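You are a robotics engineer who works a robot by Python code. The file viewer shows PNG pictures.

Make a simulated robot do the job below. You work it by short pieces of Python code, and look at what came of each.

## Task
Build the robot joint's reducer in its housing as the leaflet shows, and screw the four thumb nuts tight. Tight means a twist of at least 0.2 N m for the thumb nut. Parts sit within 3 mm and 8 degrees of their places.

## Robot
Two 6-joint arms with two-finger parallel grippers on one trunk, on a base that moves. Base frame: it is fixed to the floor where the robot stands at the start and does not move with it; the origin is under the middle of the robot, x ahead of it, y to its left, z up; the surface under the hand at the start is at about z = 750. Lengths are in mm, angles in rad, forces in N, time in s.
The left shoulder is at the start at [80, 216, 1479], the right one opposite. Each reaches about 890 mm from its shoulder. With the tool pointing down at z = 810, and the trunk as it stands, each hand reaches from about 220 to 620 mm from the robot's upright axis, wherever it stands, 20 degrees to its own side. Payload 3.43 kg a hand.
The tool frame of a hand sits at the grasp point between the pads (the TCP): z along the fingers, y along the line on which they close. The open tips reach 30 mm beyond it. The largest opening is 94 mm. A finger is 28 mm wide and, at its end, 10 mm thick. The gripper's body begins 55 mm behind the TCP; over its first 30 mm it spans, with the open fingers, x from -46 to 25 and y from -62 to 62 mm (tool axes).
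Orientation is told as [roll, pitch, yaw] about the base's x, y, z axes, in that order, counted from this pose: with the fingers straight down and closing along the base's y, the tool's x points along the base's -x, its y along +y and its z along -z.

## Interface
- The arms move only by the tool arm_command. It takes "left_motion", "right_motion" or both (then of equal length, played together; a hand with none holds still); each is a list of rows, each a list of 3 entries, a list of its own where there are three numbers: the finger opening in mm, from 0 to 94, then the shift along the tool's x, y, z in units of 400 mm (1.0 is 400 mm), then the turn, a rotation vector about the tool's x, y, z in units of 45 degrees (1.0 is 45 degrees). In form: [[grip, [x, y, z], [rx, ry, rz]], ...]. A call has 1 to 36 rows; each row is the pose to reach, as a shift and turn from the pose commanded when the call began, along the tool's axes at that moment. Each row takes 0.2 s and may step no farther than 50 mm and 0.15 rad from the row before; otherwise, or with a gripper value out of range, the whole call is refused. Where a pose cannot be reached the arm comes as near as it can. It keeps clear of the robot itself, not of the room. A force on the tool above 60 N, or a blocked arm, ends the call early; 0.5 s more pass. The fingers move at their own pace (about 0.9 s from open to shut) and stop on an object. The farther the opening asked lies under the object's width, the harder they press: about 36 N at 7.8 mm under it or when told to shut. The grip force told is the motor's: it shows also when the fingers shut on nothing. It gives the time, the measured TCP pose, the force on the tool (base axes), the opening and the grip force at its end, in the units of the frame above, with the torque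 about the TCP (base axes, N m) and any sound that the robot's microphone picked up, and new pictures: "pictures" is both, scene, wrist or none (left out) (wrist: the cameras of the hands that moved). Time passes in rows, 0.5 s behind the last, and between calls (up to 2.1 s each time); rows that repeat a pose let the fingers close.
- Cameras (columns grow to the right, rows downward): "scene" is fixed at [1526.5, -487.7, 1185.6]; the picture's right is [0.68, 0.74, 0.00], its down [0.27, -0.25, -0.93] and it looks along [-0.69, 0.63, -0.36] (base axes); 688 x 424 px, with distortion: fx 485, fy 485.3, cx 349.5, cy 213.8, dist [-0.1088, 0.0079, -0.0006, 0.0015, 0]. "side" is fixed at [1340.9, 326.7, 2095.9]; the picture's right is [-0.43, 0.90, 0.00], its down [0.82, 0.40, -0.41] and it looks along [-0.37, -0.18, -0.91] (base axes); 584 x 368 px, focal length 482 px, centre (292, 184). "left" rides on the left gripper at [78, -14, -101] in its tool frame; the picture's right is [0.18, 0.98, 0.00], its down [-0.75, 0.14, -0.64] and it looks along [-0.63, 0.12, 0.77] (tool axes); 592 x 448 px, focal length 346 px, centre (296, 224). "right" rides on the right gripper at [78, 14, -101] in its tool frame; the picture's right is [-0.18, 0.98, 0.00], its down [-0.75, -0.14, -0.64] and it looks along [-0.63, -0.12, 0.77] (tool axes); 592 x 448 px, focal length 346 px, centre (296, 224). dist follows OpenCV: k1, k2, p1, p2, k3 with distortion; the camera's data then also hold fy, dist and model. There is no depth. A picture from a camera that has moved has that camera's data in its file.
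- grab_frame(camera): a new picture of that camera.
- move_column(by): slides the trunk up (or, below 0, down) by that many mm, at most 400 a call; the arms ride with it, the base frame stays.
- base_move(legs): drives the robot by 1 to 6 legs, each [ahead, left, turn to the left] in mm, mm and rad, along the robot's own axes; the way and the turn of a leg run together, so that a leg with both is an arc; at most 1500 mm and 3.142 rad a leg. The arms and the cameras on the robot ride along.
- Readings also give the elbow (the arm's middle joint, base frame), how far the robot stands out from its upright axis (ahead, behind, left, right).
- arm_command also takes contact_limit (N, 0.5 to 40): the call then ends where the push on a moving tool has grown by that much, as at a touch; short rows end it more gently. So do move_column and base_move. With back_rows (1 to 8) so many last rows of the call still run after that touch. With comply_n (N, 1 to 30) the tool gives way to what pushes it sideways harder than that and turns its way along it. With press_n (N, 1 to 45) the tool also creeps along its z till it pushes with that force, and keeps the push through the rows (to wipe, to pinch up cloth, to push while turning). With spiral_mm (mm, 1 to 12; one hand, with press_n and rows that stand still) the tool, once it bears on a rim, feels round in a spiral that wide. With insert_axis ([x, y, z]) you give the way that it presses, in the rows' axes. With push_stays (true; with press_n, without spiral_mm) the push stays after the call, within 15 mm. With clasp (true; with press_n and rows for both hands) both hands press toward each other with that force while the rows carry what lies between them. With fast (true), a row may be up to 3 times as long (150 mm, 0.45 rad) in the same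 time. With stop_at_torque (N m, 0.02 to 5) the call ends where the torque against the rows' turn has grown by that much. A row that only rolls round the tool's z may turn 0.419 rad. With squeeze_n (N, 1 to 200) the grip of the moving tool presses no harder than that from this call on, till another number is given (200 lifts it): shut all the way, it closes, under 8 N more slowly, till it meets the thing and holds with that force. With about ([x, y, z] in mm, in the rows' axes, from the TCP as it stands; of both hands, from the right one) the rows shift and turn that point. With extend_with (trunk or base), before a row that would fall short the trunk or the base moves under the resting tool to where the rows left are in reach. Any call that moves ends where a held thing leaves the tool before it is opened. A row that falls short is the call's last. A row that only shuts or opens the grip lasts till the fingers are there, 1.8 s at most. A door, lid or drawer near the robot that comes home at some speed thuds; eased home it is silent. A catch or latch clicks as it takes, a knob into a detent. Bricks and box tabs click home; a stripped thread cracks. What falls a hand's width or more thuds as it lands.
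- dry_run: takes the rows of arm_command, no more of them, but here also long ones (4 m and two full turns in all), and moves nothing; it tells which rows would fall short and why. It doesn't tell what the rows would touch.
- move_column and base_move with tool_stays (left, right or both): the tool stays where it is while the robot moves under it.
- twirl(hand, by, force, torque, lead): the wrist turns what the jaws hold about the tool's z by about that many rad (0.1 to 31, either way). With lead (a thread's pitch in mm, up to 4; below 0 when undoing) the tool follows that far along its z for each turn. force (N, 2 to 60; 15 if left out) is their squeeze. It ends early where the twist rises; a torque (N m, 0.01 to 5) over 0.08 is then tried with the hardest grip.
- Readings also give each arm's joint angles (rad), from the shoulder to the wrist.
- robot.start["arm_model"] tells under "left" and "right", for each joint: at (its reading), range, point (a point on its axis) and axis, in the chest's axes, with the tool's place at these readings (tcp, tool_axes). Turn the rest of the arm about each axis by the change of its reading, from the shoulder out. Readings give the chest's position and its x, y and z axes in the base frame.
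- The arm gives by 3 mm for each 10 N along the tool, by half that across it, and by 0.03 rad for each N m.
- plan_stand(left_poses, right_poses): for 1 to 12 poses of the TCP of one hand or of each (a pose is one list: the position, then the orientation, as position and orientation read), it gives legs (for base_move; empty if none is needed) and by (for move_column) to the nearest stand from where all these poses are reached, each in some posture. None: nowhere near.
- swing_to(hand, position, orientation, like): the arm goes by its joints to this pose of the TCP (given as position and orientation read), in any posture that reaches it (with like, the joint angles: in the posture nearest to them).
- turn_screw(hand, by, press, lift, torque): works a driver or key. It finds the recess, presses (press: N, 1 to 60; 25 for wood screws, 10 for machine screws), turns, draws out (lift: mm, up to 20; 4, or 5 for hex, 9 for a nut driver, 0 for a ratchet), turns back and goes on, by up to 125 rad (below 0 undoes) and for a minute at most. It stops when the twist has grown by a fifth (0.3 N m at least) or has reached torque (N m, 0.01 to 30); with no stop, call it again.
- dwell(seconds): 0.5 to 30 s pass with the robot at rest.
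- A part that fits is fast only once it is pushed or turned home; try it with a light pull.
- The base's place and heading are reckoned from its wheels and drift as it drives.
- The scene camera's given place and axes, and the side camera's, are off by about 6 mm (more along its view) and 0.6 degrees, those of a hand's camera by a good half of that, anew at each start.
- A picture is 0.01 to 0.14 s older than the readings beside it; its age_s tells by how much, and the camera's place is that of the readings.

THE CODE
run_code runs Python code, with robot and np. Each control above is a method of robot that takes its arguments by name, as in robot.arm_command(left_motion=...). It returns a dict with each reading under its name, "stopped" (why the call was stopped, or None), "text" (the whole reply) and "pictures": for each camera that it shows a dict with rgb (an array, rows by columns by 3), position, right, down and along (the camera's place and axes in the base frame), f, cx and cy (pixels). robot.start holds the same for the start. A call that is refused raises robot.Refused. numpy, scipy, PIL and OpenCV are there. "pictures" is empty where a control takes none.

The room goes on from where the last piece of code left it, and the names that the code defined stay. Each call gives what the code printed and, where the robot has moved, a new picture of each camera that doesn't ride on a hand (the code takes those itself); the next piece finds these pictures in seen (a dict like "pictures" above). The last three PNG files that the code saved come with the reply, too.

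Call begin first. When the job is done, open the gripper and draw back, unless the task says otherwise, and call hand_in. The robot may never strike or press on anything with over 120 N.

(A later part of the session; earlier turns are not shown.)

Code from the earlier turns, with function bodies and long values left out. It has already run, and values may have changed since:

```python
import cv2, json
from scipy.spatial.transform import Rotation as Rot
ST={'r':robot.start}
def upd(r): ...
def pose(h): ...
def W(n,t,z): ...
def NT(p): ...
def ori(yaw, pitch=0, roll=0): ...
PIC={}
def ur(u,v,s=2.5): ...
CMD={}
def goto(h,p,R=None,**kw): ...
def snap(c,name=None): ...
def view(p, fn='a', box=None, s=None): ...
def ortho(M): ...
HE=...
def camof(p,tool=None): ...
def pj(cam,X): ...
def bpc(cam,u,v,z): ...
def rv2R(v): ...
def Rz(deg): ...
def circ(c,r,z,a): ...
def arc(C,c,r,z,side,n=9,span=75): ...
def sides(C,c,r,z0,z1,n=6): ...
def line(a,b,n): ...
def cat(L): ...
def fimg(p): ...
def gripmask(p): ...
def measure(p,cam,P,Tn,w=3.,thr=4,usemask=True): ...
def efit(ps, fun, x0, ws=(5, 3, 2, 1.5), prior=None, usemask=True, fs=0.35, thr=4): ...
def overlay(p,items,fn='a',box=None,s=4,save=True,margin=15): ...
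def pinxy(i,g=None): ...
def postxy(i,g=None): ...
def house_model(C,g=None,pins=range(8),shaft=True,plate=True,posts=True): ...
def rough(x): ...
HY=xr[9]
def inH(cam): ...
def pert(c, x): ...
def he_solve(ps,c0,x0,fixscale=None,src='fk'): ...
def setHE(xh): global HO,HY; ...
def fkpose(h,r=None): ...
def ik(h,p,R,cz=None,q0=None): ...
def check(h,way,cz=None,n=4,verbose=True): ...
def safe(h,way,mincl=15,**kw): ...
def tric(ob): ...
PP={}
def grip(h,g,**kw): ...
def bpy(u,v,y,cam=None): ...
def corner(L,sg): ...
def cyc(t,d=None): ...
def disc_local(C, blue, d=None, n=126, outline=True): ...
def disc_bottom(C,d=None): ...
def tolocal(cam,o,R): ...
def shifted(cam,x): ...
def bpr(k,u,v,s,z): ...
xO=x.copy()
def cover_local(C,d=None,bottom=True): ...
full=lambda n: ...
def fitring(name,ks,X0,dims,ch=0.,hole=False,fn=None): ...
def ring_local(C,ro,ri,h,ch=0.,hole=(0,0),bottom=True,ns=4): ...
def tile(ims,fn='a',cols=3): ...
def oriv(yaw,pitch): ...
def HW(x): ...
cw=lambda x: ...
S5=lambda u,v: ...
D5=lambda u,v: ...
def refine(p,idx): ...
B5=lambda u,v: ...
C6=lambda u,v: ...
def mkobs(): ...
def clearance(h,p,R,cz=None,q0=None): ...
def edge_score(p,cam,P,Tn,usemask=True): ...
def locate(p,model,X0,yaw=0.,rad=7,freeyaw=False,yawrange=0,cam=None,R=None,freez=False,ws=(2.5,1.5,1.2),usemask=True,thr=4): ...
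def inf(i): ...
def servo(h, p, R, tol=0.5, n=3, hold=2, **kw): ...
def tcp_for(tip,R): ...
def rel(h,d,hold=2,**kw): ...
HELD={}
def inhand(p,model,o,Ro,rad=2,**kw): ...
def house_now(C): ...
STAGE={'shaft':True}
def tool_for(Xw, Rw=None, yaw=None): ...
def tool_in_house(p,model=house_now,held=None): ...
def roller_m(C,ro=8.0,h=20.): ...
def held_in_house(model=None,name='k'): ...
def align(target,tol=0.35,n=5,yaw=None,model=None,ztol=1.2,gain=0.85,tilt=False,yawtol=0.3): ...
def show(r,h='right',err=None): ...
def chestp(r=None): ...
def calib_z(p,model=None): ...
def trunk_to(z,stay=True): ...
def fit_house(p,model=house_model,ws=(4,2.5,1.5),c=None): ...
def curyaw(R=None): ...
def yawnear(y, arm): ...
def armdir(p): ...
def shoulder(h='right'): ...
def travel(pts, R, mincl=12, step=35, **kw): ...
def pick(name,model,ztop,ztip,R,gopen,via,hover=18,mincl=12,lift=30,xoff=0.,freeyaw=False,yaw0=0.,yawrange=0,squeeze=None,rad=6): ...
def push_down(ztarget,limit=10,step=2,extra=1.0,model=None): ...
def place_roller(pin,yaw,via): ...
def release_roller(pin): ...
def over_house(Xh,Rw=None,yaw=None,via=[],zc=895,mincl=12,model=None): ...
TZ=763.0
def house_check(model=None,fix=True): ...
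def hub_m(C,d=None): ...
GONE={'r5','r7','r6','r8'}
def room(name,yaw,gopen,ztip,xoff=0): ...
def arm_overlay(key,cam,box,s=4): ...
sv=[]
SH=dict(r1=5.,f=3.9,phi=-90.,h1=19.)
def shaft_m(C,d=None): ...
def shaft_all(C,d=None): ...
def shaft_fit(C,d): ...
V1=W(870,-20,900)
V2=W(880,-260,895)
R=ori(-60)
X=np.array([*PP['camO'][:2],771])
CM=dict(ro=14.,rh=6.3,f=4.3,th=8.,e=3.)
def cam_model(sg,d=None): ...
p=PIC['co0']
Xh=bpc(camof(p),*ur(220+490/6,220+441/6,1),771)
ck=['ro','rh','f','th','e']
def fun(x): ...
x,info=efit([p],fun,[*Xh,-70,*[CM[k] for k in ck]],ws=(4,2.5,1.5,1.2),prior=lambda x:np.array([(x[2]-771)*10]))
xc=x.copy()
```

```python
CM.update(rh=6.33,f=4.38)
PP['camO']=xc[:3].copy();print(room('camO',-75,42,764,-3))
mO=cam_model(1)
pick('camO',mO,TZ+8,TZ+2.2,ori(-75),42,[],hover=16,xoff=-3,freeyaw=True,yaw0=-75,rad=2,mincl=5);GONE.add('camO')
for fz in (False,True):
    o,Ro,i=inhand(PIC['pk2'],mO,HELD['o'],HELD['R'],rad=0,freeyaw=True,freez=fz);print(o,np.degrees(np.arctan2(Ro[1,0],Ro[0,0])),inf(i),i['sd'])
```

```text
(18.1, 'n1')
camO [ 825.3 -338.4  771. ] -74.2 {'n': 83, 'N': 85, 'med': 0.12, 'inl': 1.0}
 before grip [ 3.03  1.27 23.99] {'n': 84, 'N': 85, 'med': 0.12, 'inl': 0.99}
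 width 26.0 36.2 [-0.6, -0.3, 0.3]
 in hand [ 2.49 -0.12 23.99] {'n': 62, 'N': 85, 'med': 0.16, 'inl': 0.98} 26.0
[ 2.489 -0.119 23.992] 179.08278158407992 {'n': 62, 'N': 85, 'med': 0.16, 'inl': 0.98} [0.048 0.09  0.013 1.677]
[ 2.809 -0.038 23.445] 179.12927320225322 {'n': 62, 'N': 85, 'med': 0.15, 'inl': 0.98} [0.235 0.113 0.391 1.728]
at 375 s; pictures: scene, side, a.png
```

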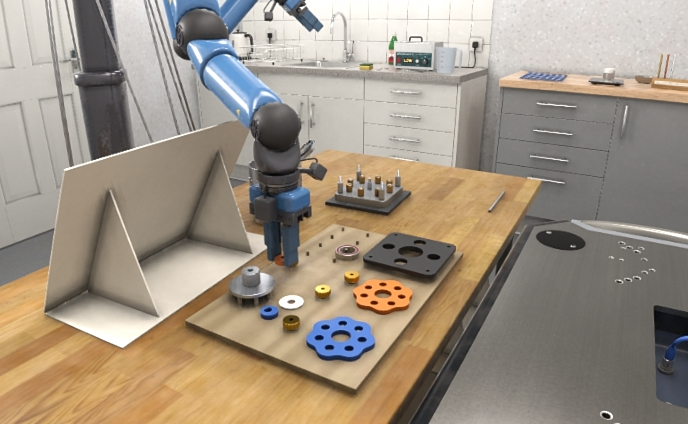

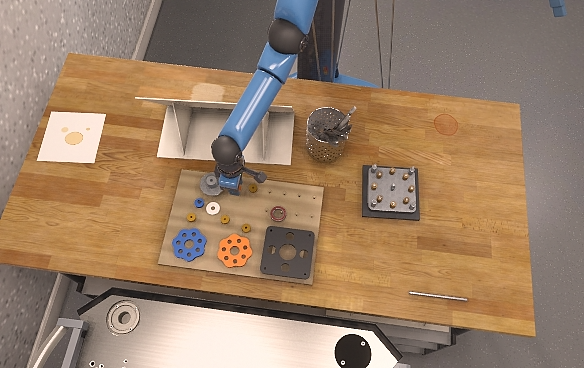

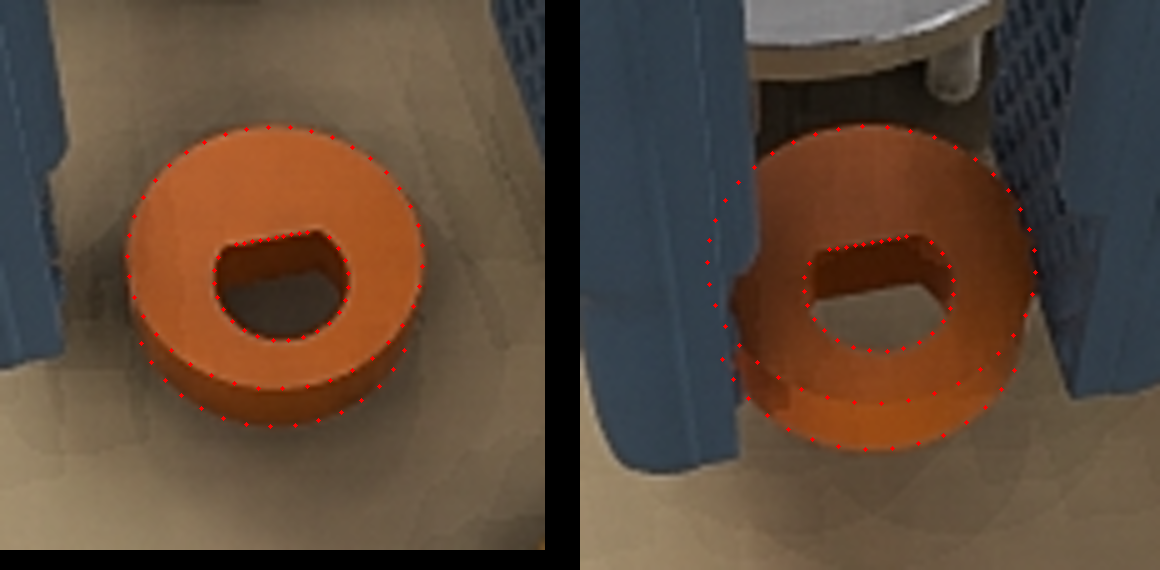

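```python
HELD['o']=np.array([2.65,-0.08,23.7]);STAGE['shaft']=False
r=safe('right',[(CMD['right'][0]+W(20,0,50),None)],mincl=5,quiet=True)
over_house([0,0,46],Rw=Rz(HY-90),via=[V2,V1])
align([0,0,42],yaw=-90,tol=0.7,gain=0.6,yawtol=0.6)
push_down(29,limit=4,extra=0)
X,Ro,e=align([0,0,28.5],yaw=-90,tol=0.3,gain=0.6,yawtol=0.7,n=7)
p=PIC['k'];o,Ro,i=inhand(p,mO,HELD['o'],HELD['R'],rad=0,freeyaw=True);print(o,inf(i))
overlay(p,i['items']+[(p['cmH'],*circ((0,0),3,30.5,full(12)))],'a',s=10,margin=15)
```

```text
house check [-0.5 -1.3 -0.5] {'n': 216, 'N': 380, 'med': 0.26, 'inl': 0.88}
  e [ 1.85 -1.63 -3.11] eyaw 0.10 tilt [-0.43 -0.  ] {'n': 224, 'N': 380, 'med': 0.29, 'inl': 0.82}
  e [ 0.59  0.81 -0.63] eyaw 0.12 tilt [-0.43 -0.04] {'n': 223, 'N': 380, 'med': 0.27, 'inl': 0.81}
  e [-0.25  0.21  0.27] eyaw -0.35 tilt [-0.43 -0.04] {'n': 223, 'N': 380, 'med': 0.27, 'inl': 0.83}
right NT [763.  113.5 834.5] rpy [ -0.3   0.4 -68.7] F(H) [-0.4  0.5  0.1] Tq [-0.02, 0.0, 0.03] w 26.0 g 36.5 {}
 now [ 1.   -0.66 28.88] {'n': 228, 'N': 380, 'med': 0.27, 'inl': 0.81}
  e [-1.    0.66 -0.37] eyaw -0.38 tilt [-0.45  0.01] {'n': 226, 'N': 380, 'med': 0.27, 'inl': 0.81}
  e [ 0.13  0.1  -0.3 ] eyaw 0.15 tilt [-0.56 -0.04] {'n': 230, 'N': 380, 'med': 0.28, 'inl': 0.83}
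[ 2.679 -0.139 23.7  ] {'n': 71, 'N': 85, 'med': 0.15, 'inl': 0.96}
at 387 s; pictures: scene, side, a.png
```

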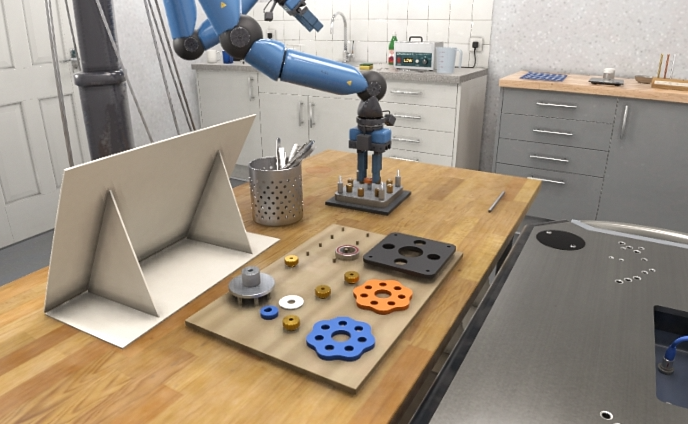

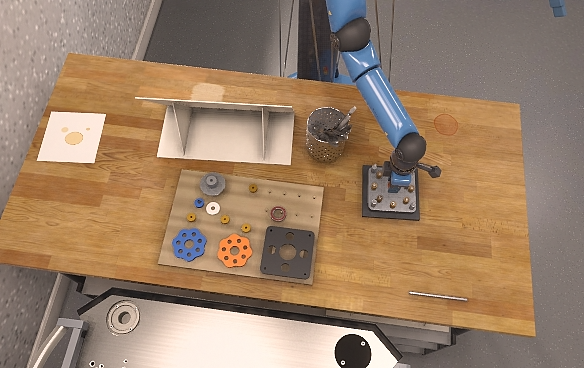

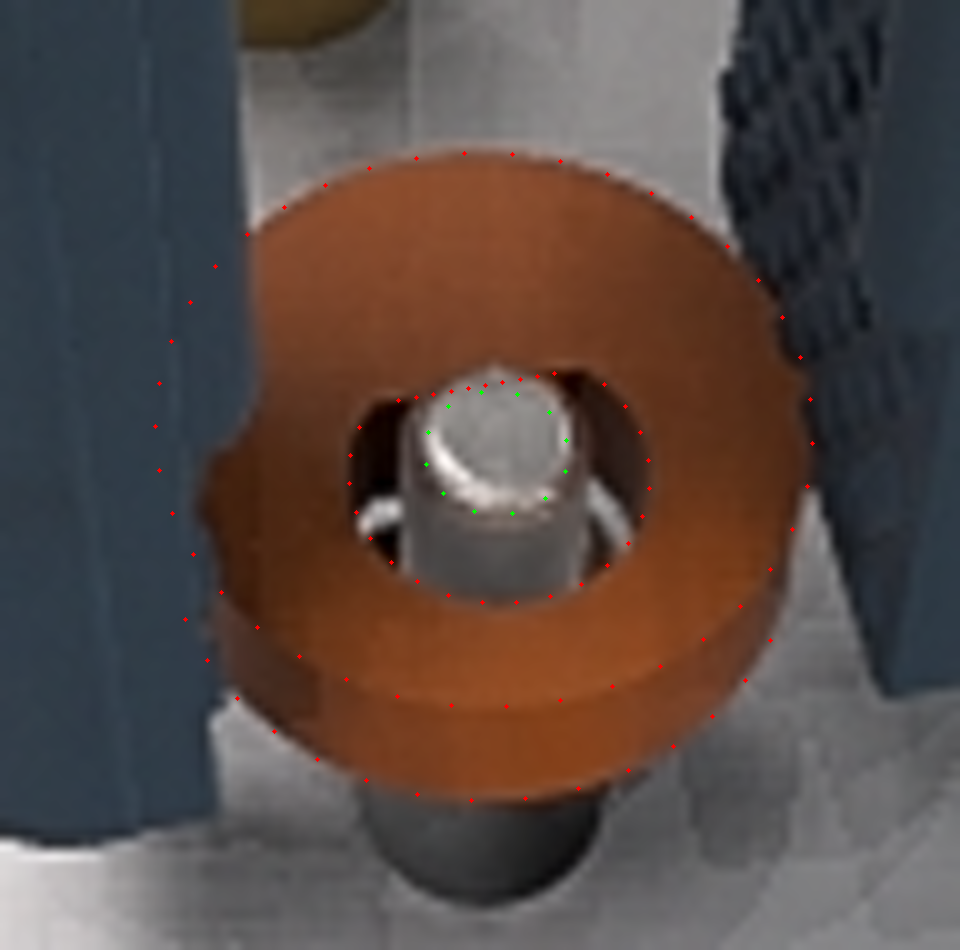

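```python
X,r=push_down(21,limit=6,extra=0,step=1.5)
if X[2]<24.5: X,r=push_down(8,limit=9,extra=0.8,step=1.5)
p=PIC['k'];o,Ro,i=inhand(p,mO,HELD['o'],HELD['R'],rad=0,freeyaw=True);print(o,inf(i))
view(p,'a',box=(200,200,420,400),s=4)
```

```text
right NT [761.3 113.3 825.9] rpy [ -0.5   0.3 -69.1] F(H) [-0.8  0.2 -0.1] Tq [-0.02, 0.06, -0.02] w 26.0 g 36.6 {}
 now [ 0.38 -0.3  20.97] {'n': 233, 'N': 380, 'med': 0.32, 'inl': 0.8}
right NT [762.2 113.9 812.2] rpy [ -0.5   0.2 -69.2] F(H) [-2.9 -0.5  0.1] Tq [-0.01, 0.08, 0.01] w 26.0 g 36.2 {}
 now [ 0.42 -0.08  7.48] {'n': 234, 'N': 380, 'med': 0.31, 'inl': 0.8}
[ 2.717 -0.198 23.701] {'n': 61, 'N': 85, 'med': 0.17, 'inl': 0.93}
at 391 s; pictures: scene, side, a.png
```

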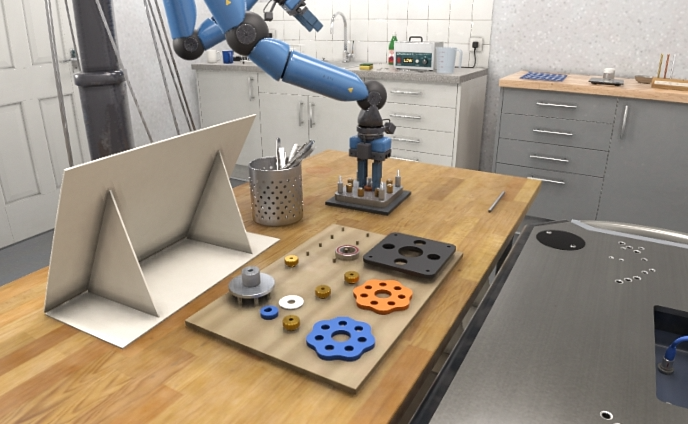

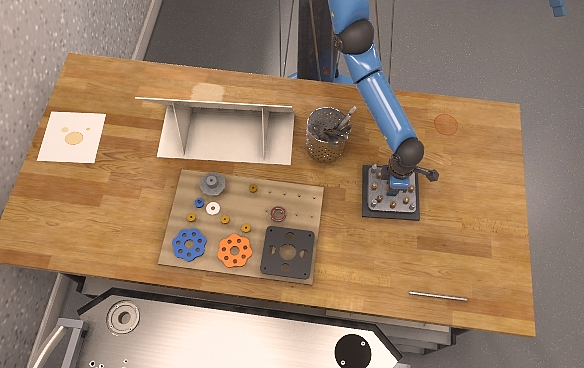

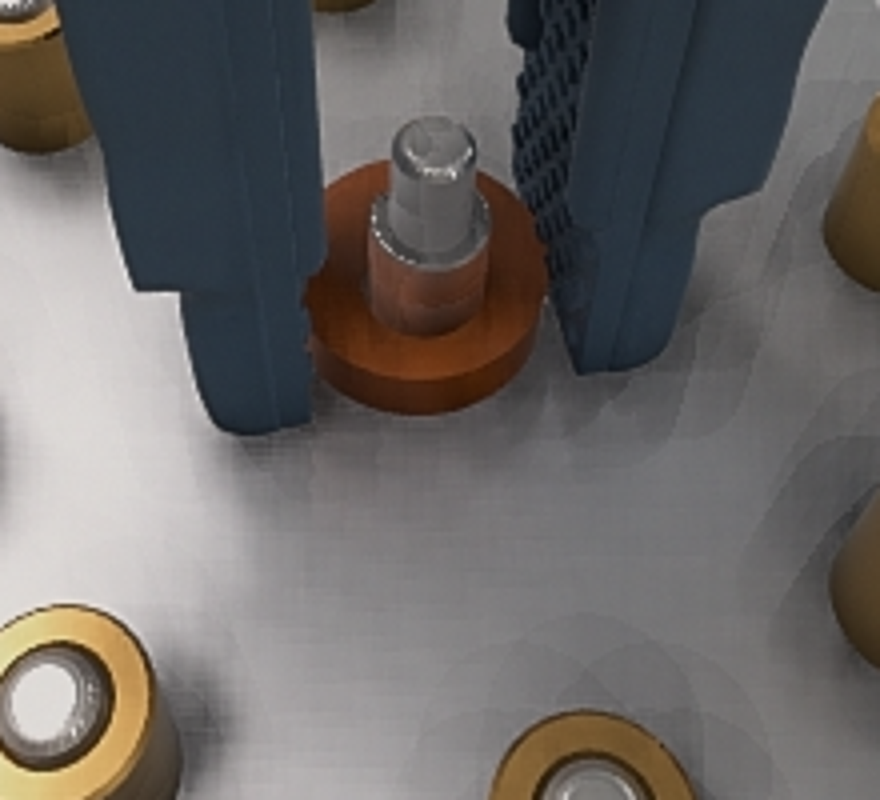

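```python
grip('right',38);rel('right',[0,0,62],step=15,quiet=True)
p=snap('right','k');tpH,RtH,cm,info=tool_in_house(p);print('fk err',NT(HW(tpH)-p['fk'][0]).round(2),inf(info))
X,y,i=locate(p,mO,[0,0,8],-90,cam=cm,rad=1.4,freeyaw=True,freez=True);print('cam',X,y,inf(i));view(p,'a',box=(100,130,520,448),s=3)
# finger room between the rollers; frame: x toward the eccentric, disc centre at x=3
def fingerpts(th,xc,zc,g):
    a=np.radians(th);up=np.array([np.sin(a),0,np.cos(a)]);al=np.array([-np.cos(a),0,np.sin(a)])
    U,V,Y=np.meshgrid(np.linspace(0,28,29),np.linspace(0,22,23),np.linspace(g/2,g/2+10,6))
    return (np.array([xc+3,0,zc])+U[...,None]*al+V[...,None]*up+Y[...,None]*np.array([0,1,0])).reshape(-1,3)
def rclear(P):
    o=[]
    for c in (pinxy(2),pinxy(3)):
        d=np.hypot(P[:,0]-c[0],P[:,1]-c[1])
        for rad,h in((8,20),(4,21.6)): o.append(np.min(np.hypot(np.maximum(d-rad,0),np.maximum(P[:,2]-h,0))))
    return min(o)
for th in (0,15,20,25,30):
    o=[]
    for xc in (-10,-12,-14,-16,-18):
        for zc in np.arange(22,4,-.5):
            if min(rclear(fingerpts(th,xc,zc,g)) for g in (84,88))<1: break
        o.append((xc,float(zc+.5)))
    print(th,o)
```

```text
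fk err [-0.35 -0.62  0.15] {'n': 231, 'N': 380, 'med': 0.26, 'inl': 0.84}
cam [ 0.218 -0.196  6.663] -90.13637750089453 {'n': 75, 'N': 85, 'med': 0.16, 'inl': 0.99}
0 [(-10, 22.0), (-12, 22.5), (-14, 22.5), (-16, 22.5), (-18, 22.5)]
15 [(-10, 21.0), (-12, 20.0), (-14, 16.0), (-16, 16.5), (-18, 17.0)]
20 [(-10, 21.0), (-12, 20.0), (-14, 14.5), (-16, 14.5), (-18, 15.5)]
25 [(-10, 21.0), (-12, 20.0), (-14, 16.0), (-16, 12.5), (-18, 13.5)]
30 [(-10, 21.0), (-12, 20.0), (-14, 16.5), (-16, 13.5), (-18, 12.0)]
at 393 s; pictures: scene, side, a.png
```

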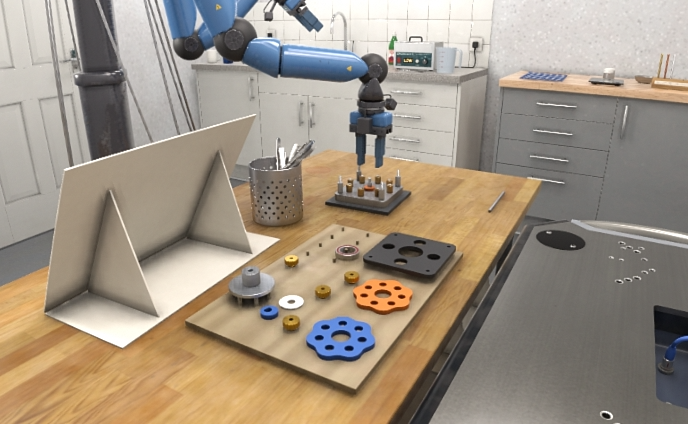

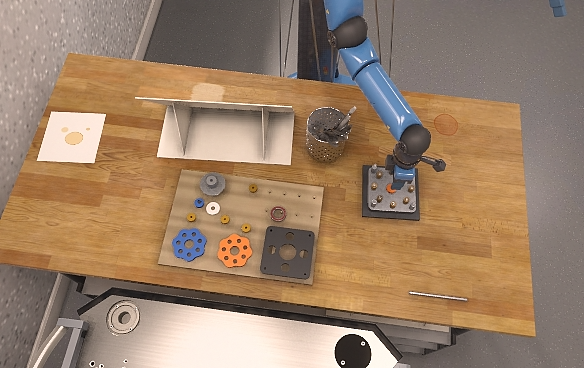

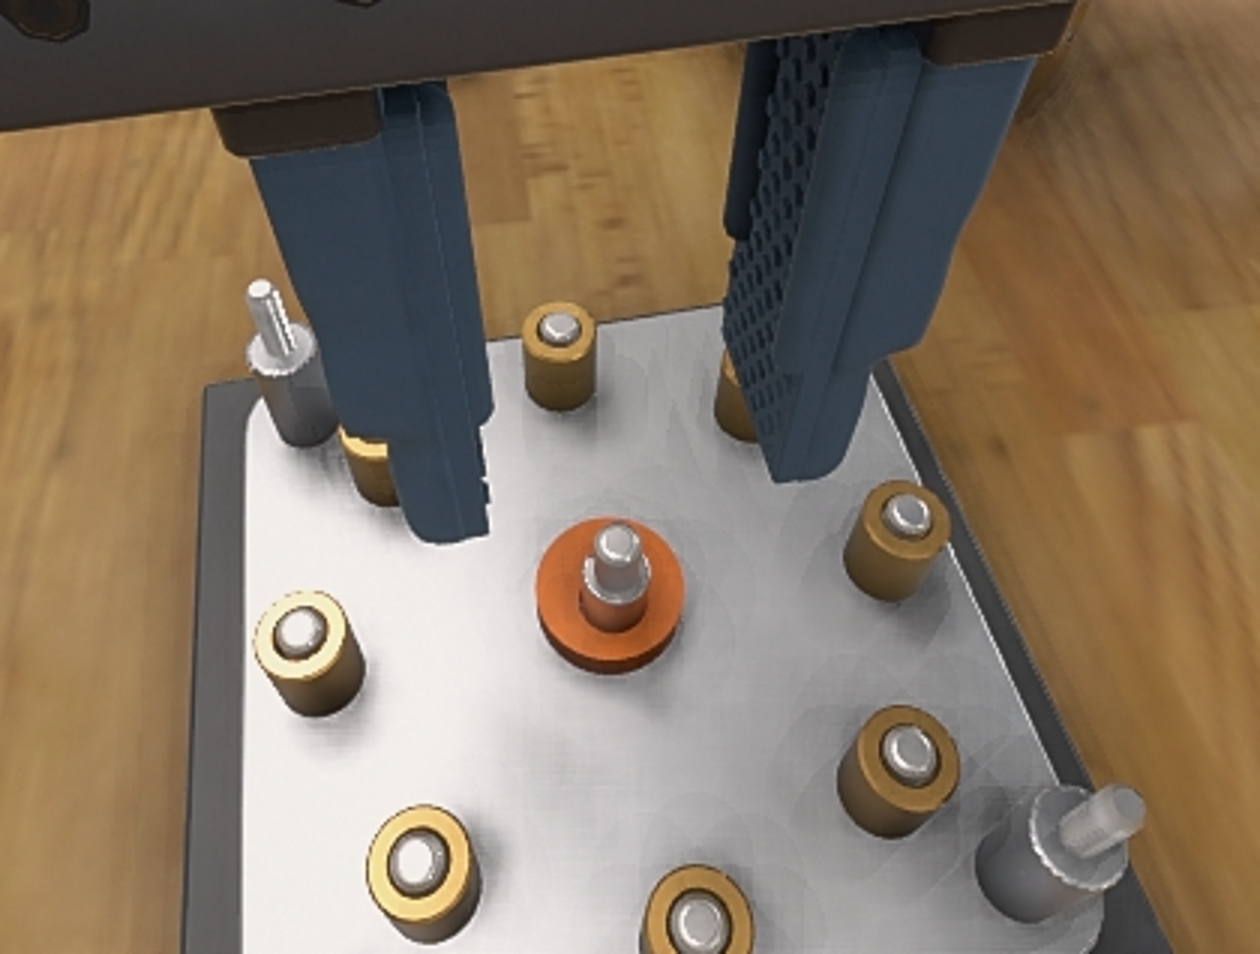

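```python
TH_D=22
def disc_grasp(X,valley_deg,zc,xc=-16,th=TH_D):
    R=ori(valley_deg+180,th);u=Rz(valley_deg)@[1,0,0]
    c=np.array([X[0],X[1],zc])+xc*u
    return c-R@[14,0,30],R
mDO=lambda C:cat([disc_local(C,False),disc_bottom(C)])
mDB=lambda C:cat([disc_local(C,True),disc_bottom(C)])
PP['discO']=np.array([*xO[:2],771])
Xb,yb,i=locate(PIC['d2'],mDB,bpr('d2',757,761,2.5,770),-190,yawrange=24,rad=3,freeyaw=True,freez=True);print(NT(Xb),yb,inf(i));PP['discB']=np.array([*Xb[:2],771])
for nm,v in (('discO',-174.8),('discB',yb)):
    tp,R=disc_grasp(PP[nm],v,764)
    for cz in (1280,1300,1320,1340,1360,1380,1400):
        print(nm,cz,[ (lambda a:(float(a[0]),min(a[1].values()),round(float(a[2][3]),2)))(clearance('right',tp+[0,0,dz],R,cz,q0=[1.2,.7,0,.5,0,-.8,0])) for dz in (0,30,60,100)])
```

```text
[1003.07  -449.666  768.565] -200.45283577343287 {'n': 248, 'N': 248, 'med': 0.14, 'inl': 1.0}
discO 1280 [(0.0, -41, 1.06), (0.0, -42, 1.15), (0.0, -41, 1.23), (0.0, -42, 1.31)]
discO 1300 [(0.0, -40, 0.99), (0.0, -40, 1.09), (0.0, -42, 1.18), (0.0, -35, 1.27)]
discO 1320 [(0.0, -30, 0.9), (0.0, -31, 1.02), (0.0, -29, 1.12), (0.0, -22, 1.23)]
discO 1340 [(0.0, -9, 0.8), (0.0, -12, 0.95), (0.0, -11, 1.06), (0.0, -6, 1.18)]
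discO 1360 [(0.0, 15, 0.68), (0.0, 7, 0.86), (0.0, 6, 0.99), (0.0, 10, 1.12)]
discO 1380 [(0.0, 44, 0.5), (0.0, 28, 0.75), (0.0, 24, 0.9), (0.0, 27, 1.06)]
discO 1400 [(4.9, 80, 0.22), (0.0, 52, 0.6), (0.0, 44, 0.8), (0.0, 43, 0.99)]
discB 1280 [(0.0, -18, 0.68), (0.0, -25, 0.82), (0.0, -26, 0.92), (0.0, -24, 1.03)]
discB 1300 [(0.0, 14, 0.54), (0.0, -1, 0.73), (0.0, -6, 0.86), (0.0, -6, 0.98)]
discB 1320 [(0.7, 66, 0.22), (0.0, 27, 0.61), (0.0, 17, 0.78), (0.0, 14, 0.92)]
discB 1340 [(9.9, 68, 0.22), (0.0, 59, 0.43), (0.0, 42, 0.68), (0.0, 34, 0.86)]
discB 1360 [(19.6, 70, 0.22), (5.3, 87, 0.22), (0.0, 67, 0.54), (0.0, 57, 0.78)]
discB 1380 [(29.8, 71, 0.22), (14.7, 89, 0.22), (0.7, 107, 0.22), (0.0, 78, 0.68)]
discB 1400 [(40.4, 75, 0.22), (24.6, 92, 0.22), (9.9, 110, 0.22), (0.0, 100, 0.54)]
at 393 s; pictures: none, as the robot has not moved
```

```python
trunk_to(1440);calib_z(snap('right','k'))
tp,R=disc_grasp(PP['discO'],-174.8,764)
travel([W(900,20,910),W(1000,-180,915),tp+[0,0,110]],R,g=94)
trunk_to(1405);safe('right',[(tp+[0,0,55],R)],quiet=True);trunk_to(1379);safe('right',[(tp+[0,0,28],R)],hold=2)
p=snap('right','k');X,y,i=locate(p,mDO,PP['discO'],-174.8,rad=5,yawrange=4,freeyaw=True,freez=True,ws=(4,2.5,1.5,1.2));print(NT(X),y,inf(i),i['sd'])
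overlay(p,i['items'],'a',s=4,margin=50)
```

```text
trunk 1442.0 1443.9 None [761.9 113.8 873.5]
calib [ 0.21 -0.28  0.98] {'n': 228, 'N': 380, 'med': 0.27, 'inl': 0.86}
trunk 1405.4 1405.9 None [1021.2 -322.9  907.5]
trunk 1378.7 1378.4 None [1024.1 -319.9  852.9]
right NT [1024.  -321.   826.4] rpy [  0.2 -21.9   5. ] F(H) [-0.   0.  -0.5] Tq [0.02, 0.0, 0.0] w 93.8 g 0.0 {}
[1005.01 -317.26  771.33] -174.75906134163998 {'n': 198, 'N': 248, 'med': 0.14, 'inl': 0.98} [0.055 0.022 0.061 0.054]
at 403 s; pictures: scene, side, a.png
```

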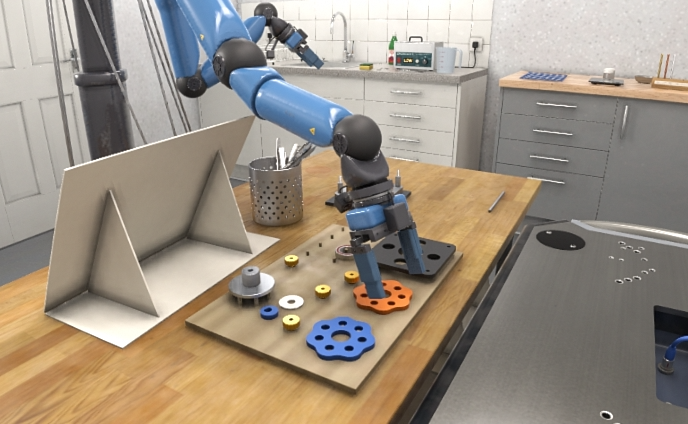

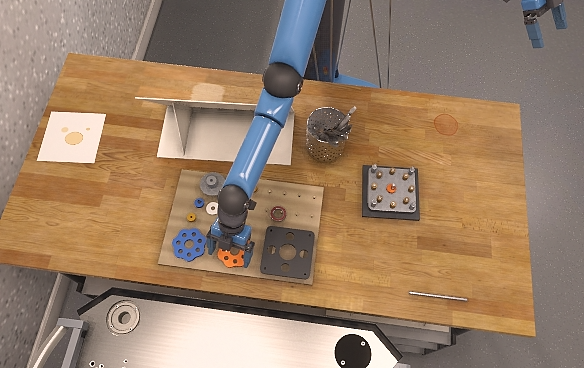

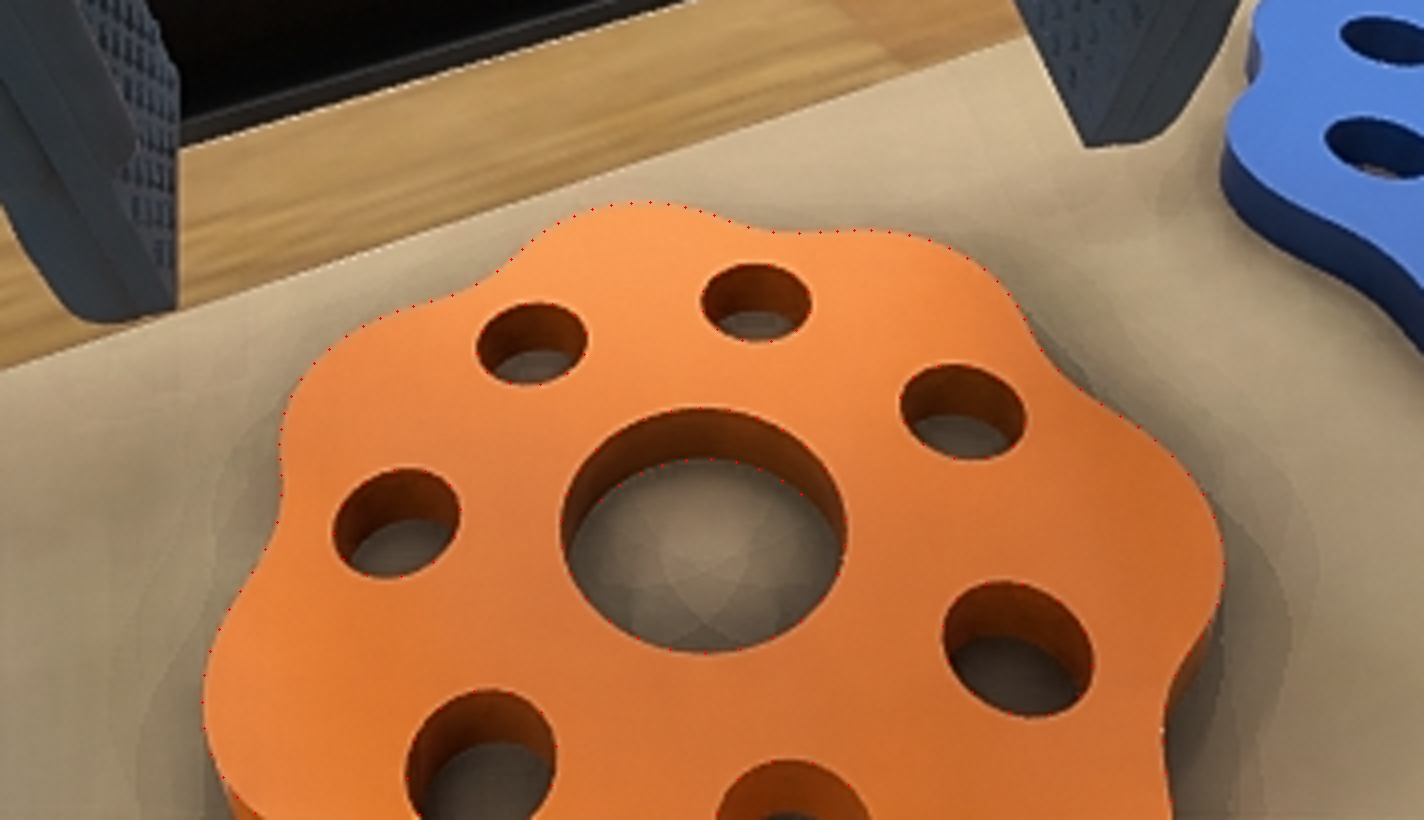

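```python
def corner_in(X,y,tool=None):
    tp,Rt=tool or fkpose('right');return Rz(-y)@(tp+Rt@[14,-0.2,30]-X)
def disc_servo(model,X,y,zrel,tol=0.8,n=3,xc=-16,limit=4,mincl=8):
    for it in range(n+1):
        p=snap('right','k');X,y,i=locate(p,model,X,y,rad=0,freeyaw=True,freez=True,ws=(5,3,1.5,1.2))
        c=corner_in(X,y);ey=(y+180-curyaw(p['fk'][1])+180)%360-180;print(' corner',c.round(2),'eyaw',round(ey,2),inf(i));assert i['inl']>0.85
        e=np.array([xc,0,zrel])-c
        if np.linalg.norm(e)<tol or it==n: break
        r=safe('right',[(CMD['right'][0]+Rz(y)@e*(1 if np.linalg.norm(e)>2 else .65),Rz(ey if abs(ey)>0.5 else 0)@CMD['right'][1])],step=3,hold=2,quiet=True,contact_limit=limit,mincl=mincl)
        if r['stopped']: n=it+1
    return X,y
X,y=disc_servo(mDO,X,y,4,tol=1.2,n=2)
X,y=disc_servo(mDO,X,y,-6.6,tol=0.7,n=3)
view(PIC['k'],'a',s=2);show(ST['r'])
```

```text
corner [-17.57  -0.49  21.97] eyaw 0.15 {'n': 198, 'N': 248, 'med': 0.14, 'inl': 0.98}
 corner [-16.25   0.91   2.44] eyaw 0.17 {'n': 224, 'N': 248, 'med': 0.17, 'inl': 0.97}
 corner [-16.35   0.12   4.08] eyaw 0.15 {'n': 222, 'N': 248, 'med': 0.18, 'inl': 0.98}
 corner [-16.35   0.11   4.08] eyaw 0.14 {'n': 222, 'N': 248, 'med': 0.18, 'inl': 0.98}
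 corner [-15.68  -0.24  -5.73] eyaw 0.17 {'n': 235, 'N': 248, 'med': 0.17, 'inl': 0.97}
 corner [-16.1    0.09  -6.69] eyaw 0.19 {'n': 235, 'N': 248, 'med': 0.18, 'inl': 0.96}
right NT [1022.1 -322.   801. ] rpy [  0.1 -22.    5.1] F(H) [ 0.1 -0.3 -0.2] Tq [0.02, 0.02, -0.02] w 93.8 g 0.0 {}
at 408 s; pictures: scene, side, a.png
```

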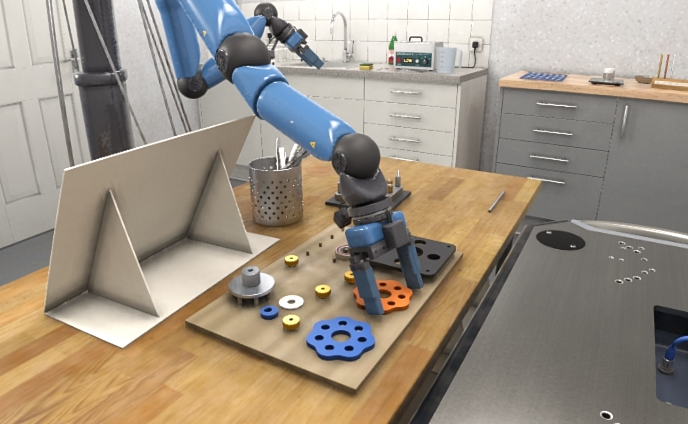

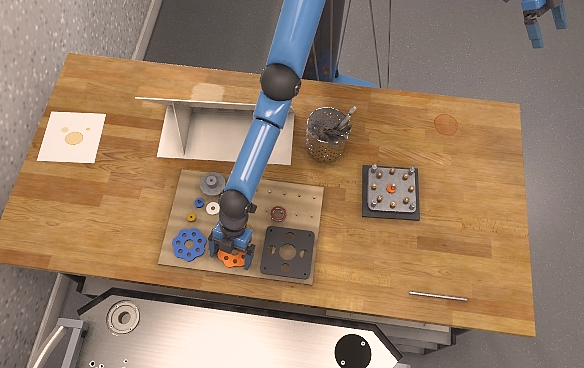

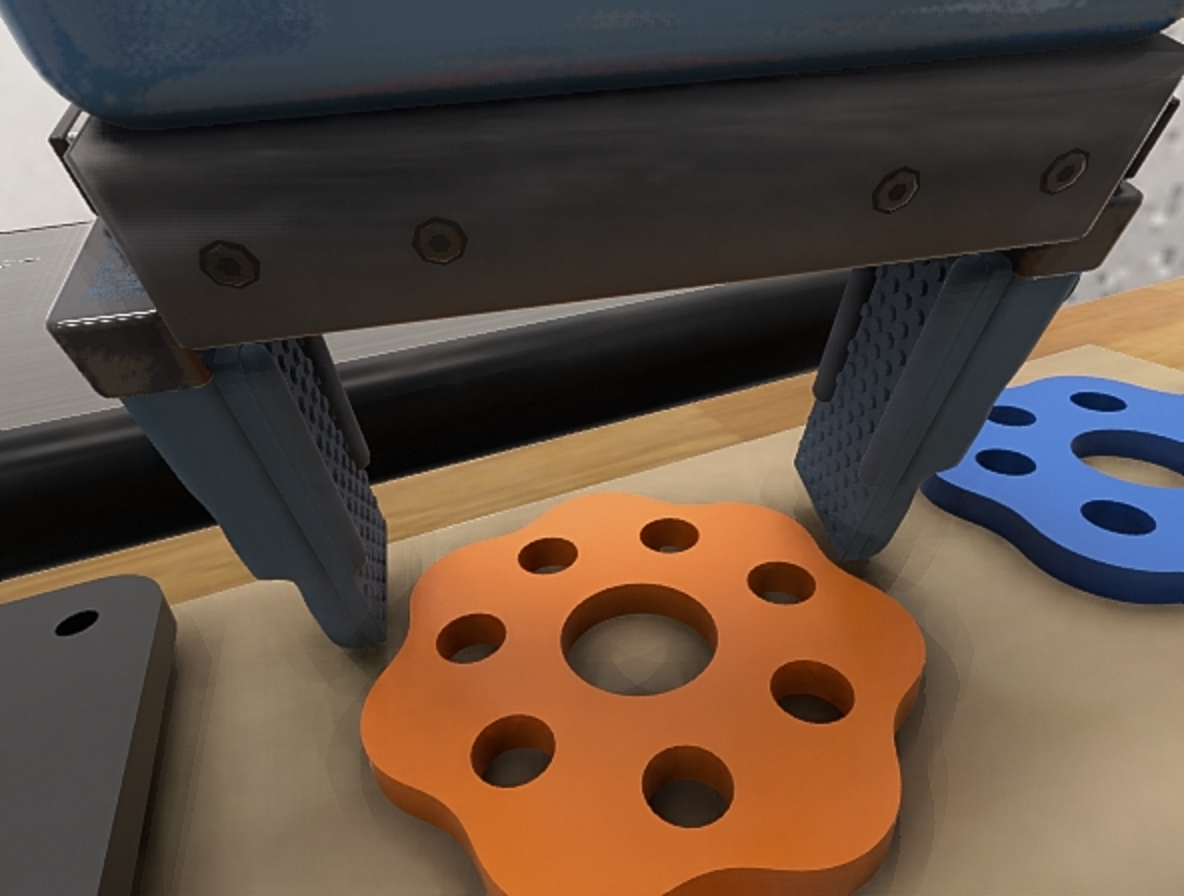

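```python
def fit6(p,model,o,Ro,cam=None,ws=(5,3,1.5,1.2),thr=4,usemask=True):
    cam=cam or HE['right']
    def fun(x):
        cm=tolocal(cam,o+Ro@x[:3],Ro@rv2R(x[3:]/50));return [(cm,*model(cm[0]))]
    x,info=efit([p],fun,np.zeros(6),ws=ws,prior=lambda x:x*0.05,thr=thr,usemask=usemask);info['items']=fun(x)
    return o+Ro@x[:3],Ro@rv2R(x[3:]/50),info
def held6(model,p=None,**kw):
    p=p or snap('right','k');o,Ro,i=fit6(p,model,HELD['o'],HELD['R'],**kw)
    d=Rot.from_matrix(HELD['R'].T@Ro).as_rotvec()
    print(' in hand',o.round(2),'turned',np.degrees(d).round(2),'corner',(Ro.T@([14,-.2,30]-o)).round(2),inf(i))
    if i['inl']>0.75: HELD.update(o=o,R=Ro)
    return i
tp,Rt=PIC['k']['fk'];HELD.update(o=Rt.T@(X-tp),R=Rt.T@Rz(y))
r=grip('right',0);show(r);held6(mDO)
r=rel('right',[0,0,8],step=2);held6(mDO)
r=upd(robot.dwell(seconds=2));show(r);i=held6(mDO)
overlay(PIC['k'],i['items'],'a',s=3,margin=40)
```

```text
right NT [1022.4 -322.1  801.6] rpy [  0.1 -22.    5.1] F(H) [-0.1  0.   0.1] Tq [0.0, 0.01, 0.02] w 83.4 g 36.0 {}
 in hand [26.01 -0.2  17.51] turned [ 0.26  0.08 -0.36] corner [-15.8   -0.09  -7.1 ] {'n': 237, 'N': 248, 'med': 0.15, 'inl': 0.96}
right NT [1022.1 -321.9  807.9] rpy [  0.1 -22.    5.1] F(H) [ 0.5  0.  -0.7] Tq [0.0, -0.03, -0.02] w 83.4 g 35.9 {}
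 in hand [26.01 -0.2  17.52] turned [-0.04  0.03  0.01] corner [-15.79  -0.09  -7.11] {'n': 237, 'N': 248, 'med': 0.18, 'inl': 0.92}
right NT [1021.3 -322.3  808.3] rpy [  0.1 -21.9   5.1] F(H) [ 0.1 -0.1 -0.4] Tq [0.02, -0.03, -0.01] w 83.4 g 36.1 {}
 in hand [26.01 -0.21 17.52] turned [-0.01  0.03 -0.01] corner [-15.79  -0.09  -7.11] {'n': 239, 'N': 248, 'med': 0.18, 'inl': 0.94}
at 412 s; pictures: scene, side, a.png
```

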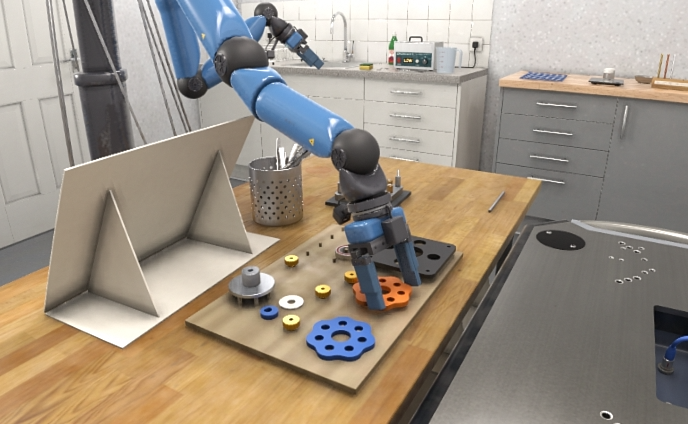

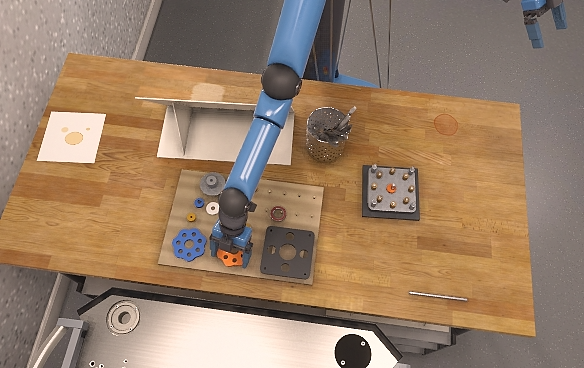

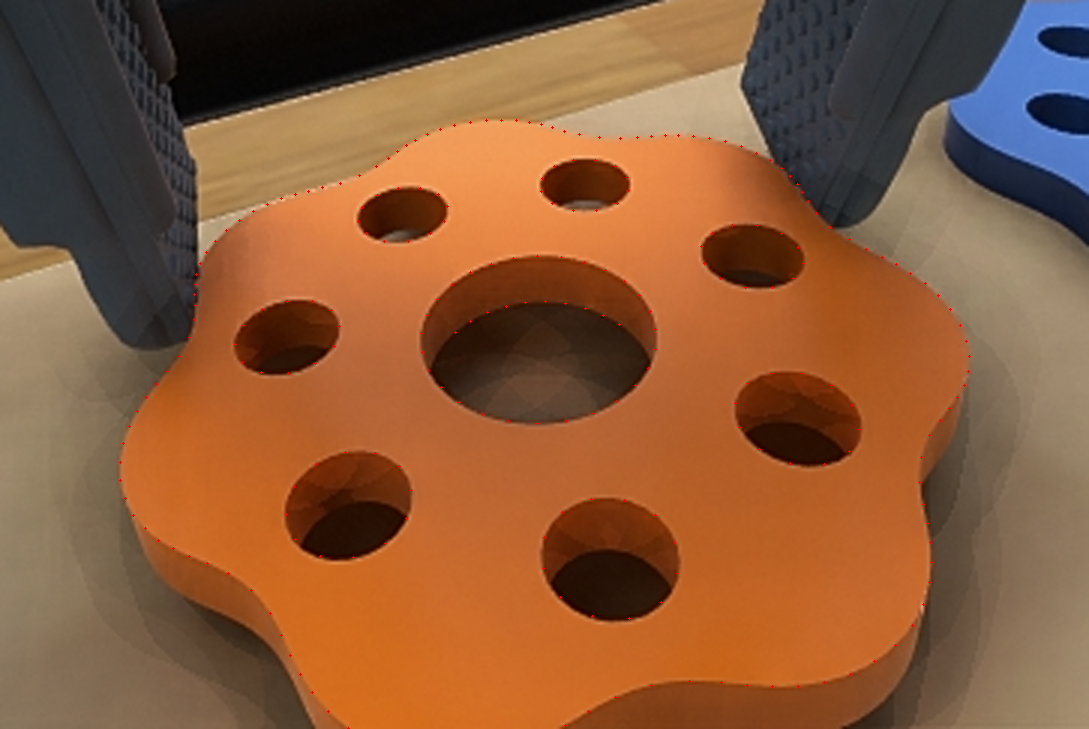

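```python
GONE.add('discO')
def set_heldmask(P):  # P: points of the held thing in its own frame, or None
    HELD['hull']=P
def house_mask(p):
    gripmask(p)
    if HELD.get('hull') is not None and 'mask0' not in p:
        p['mask0']=p['mask'].copy();m=np.zeros((448,592),np.uint8)
        for A in HELD['hull']:
            q=pj(HE['right'],A@HELD['R'].T+HELD['o']);cv2.fillPoly(m,[np.round(q).astype(np.int32)],1)
        p['maskH']=p['mask']|(cv2.dilate(m,np.ones((7,7),np.uint8))>0)
def tool_in_house(p,model=None,held=None):
    model=model or house_now;house_mask(p)
    if 'maskH' in p: p['mask']=p['maskH']
    try: cm,info=fit_house(p,model,ws=(3.5,2,1.5))
    finally:
        if 'mask0' in p: p['mask']=p['mask0']
    Rt=cm[1]@HE['right'][1].T;tp=cm[0]-Rt@HE['right'][0]
    return tp,Rt,cm,info
out=cyc(full(70))[0];DISCHULL=[out+[0,0,z] for z in (0,-4,-8)];set_heldmask(DISCHULL)
safe('right',[(CMD['right'][0]+[0,0,45],None)],step=10,quiet=True);trunk_to(1405)
safe('right',[(CMD['right'][0]+[0,0,55],None)],step=15,quiet=True);trunk_to(1445)
tp,R=tool_for(HW([0,-3,75]),Rz(HY-90))
travel([W(1000,-180,915),W(900,20,915),tp+[0,0,15]],R,step=28)
trunk_to(1480);goto('right',tp,R,step=10,hold=2)
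p=snap('right','k');i=held6(mDO,p);X,Ro,info,p=held_in_house();print(X,inf(info),info['sd'])
overlay(p,[(p['cmH'],*house_now(p['cmH'][0]))],'a',s=2.5,box=(0,0,592,448))
```

```text
trunk 1403.3 1401.6 None [1020.9 -322.1  852.2]
trunk 1443.7 1442.4 None [1019.8 -324.   906.5]
trunk 1479.9 1479.8 None [757.4 130.5 894.1]
right NT [760.6 131.8 885. ] rpy [ -0.1 -21.8 112.2] F(H) [ 0.4 -0.1 -0.9] Tq [0.01, 0.0, -0.01] w 83.4 g 36.2 {}
 in hand [26.04 -0.21 17.54] turned [ 0.06  0.03 -0.01] corner [-15.81  -0.1   -7.1 ] {'n': 235, 'N': 248, 'med': 0.19, 'inl': 0.94}
[-0.431 -2.364 76.581] {'n': 18, 'N': 380, 'med': 0.11, 'inl': 0.94} [0.171 0.246 0.332 0.851 0.479 0.631]
at 424 s; pictures: scene, side, a.png
```

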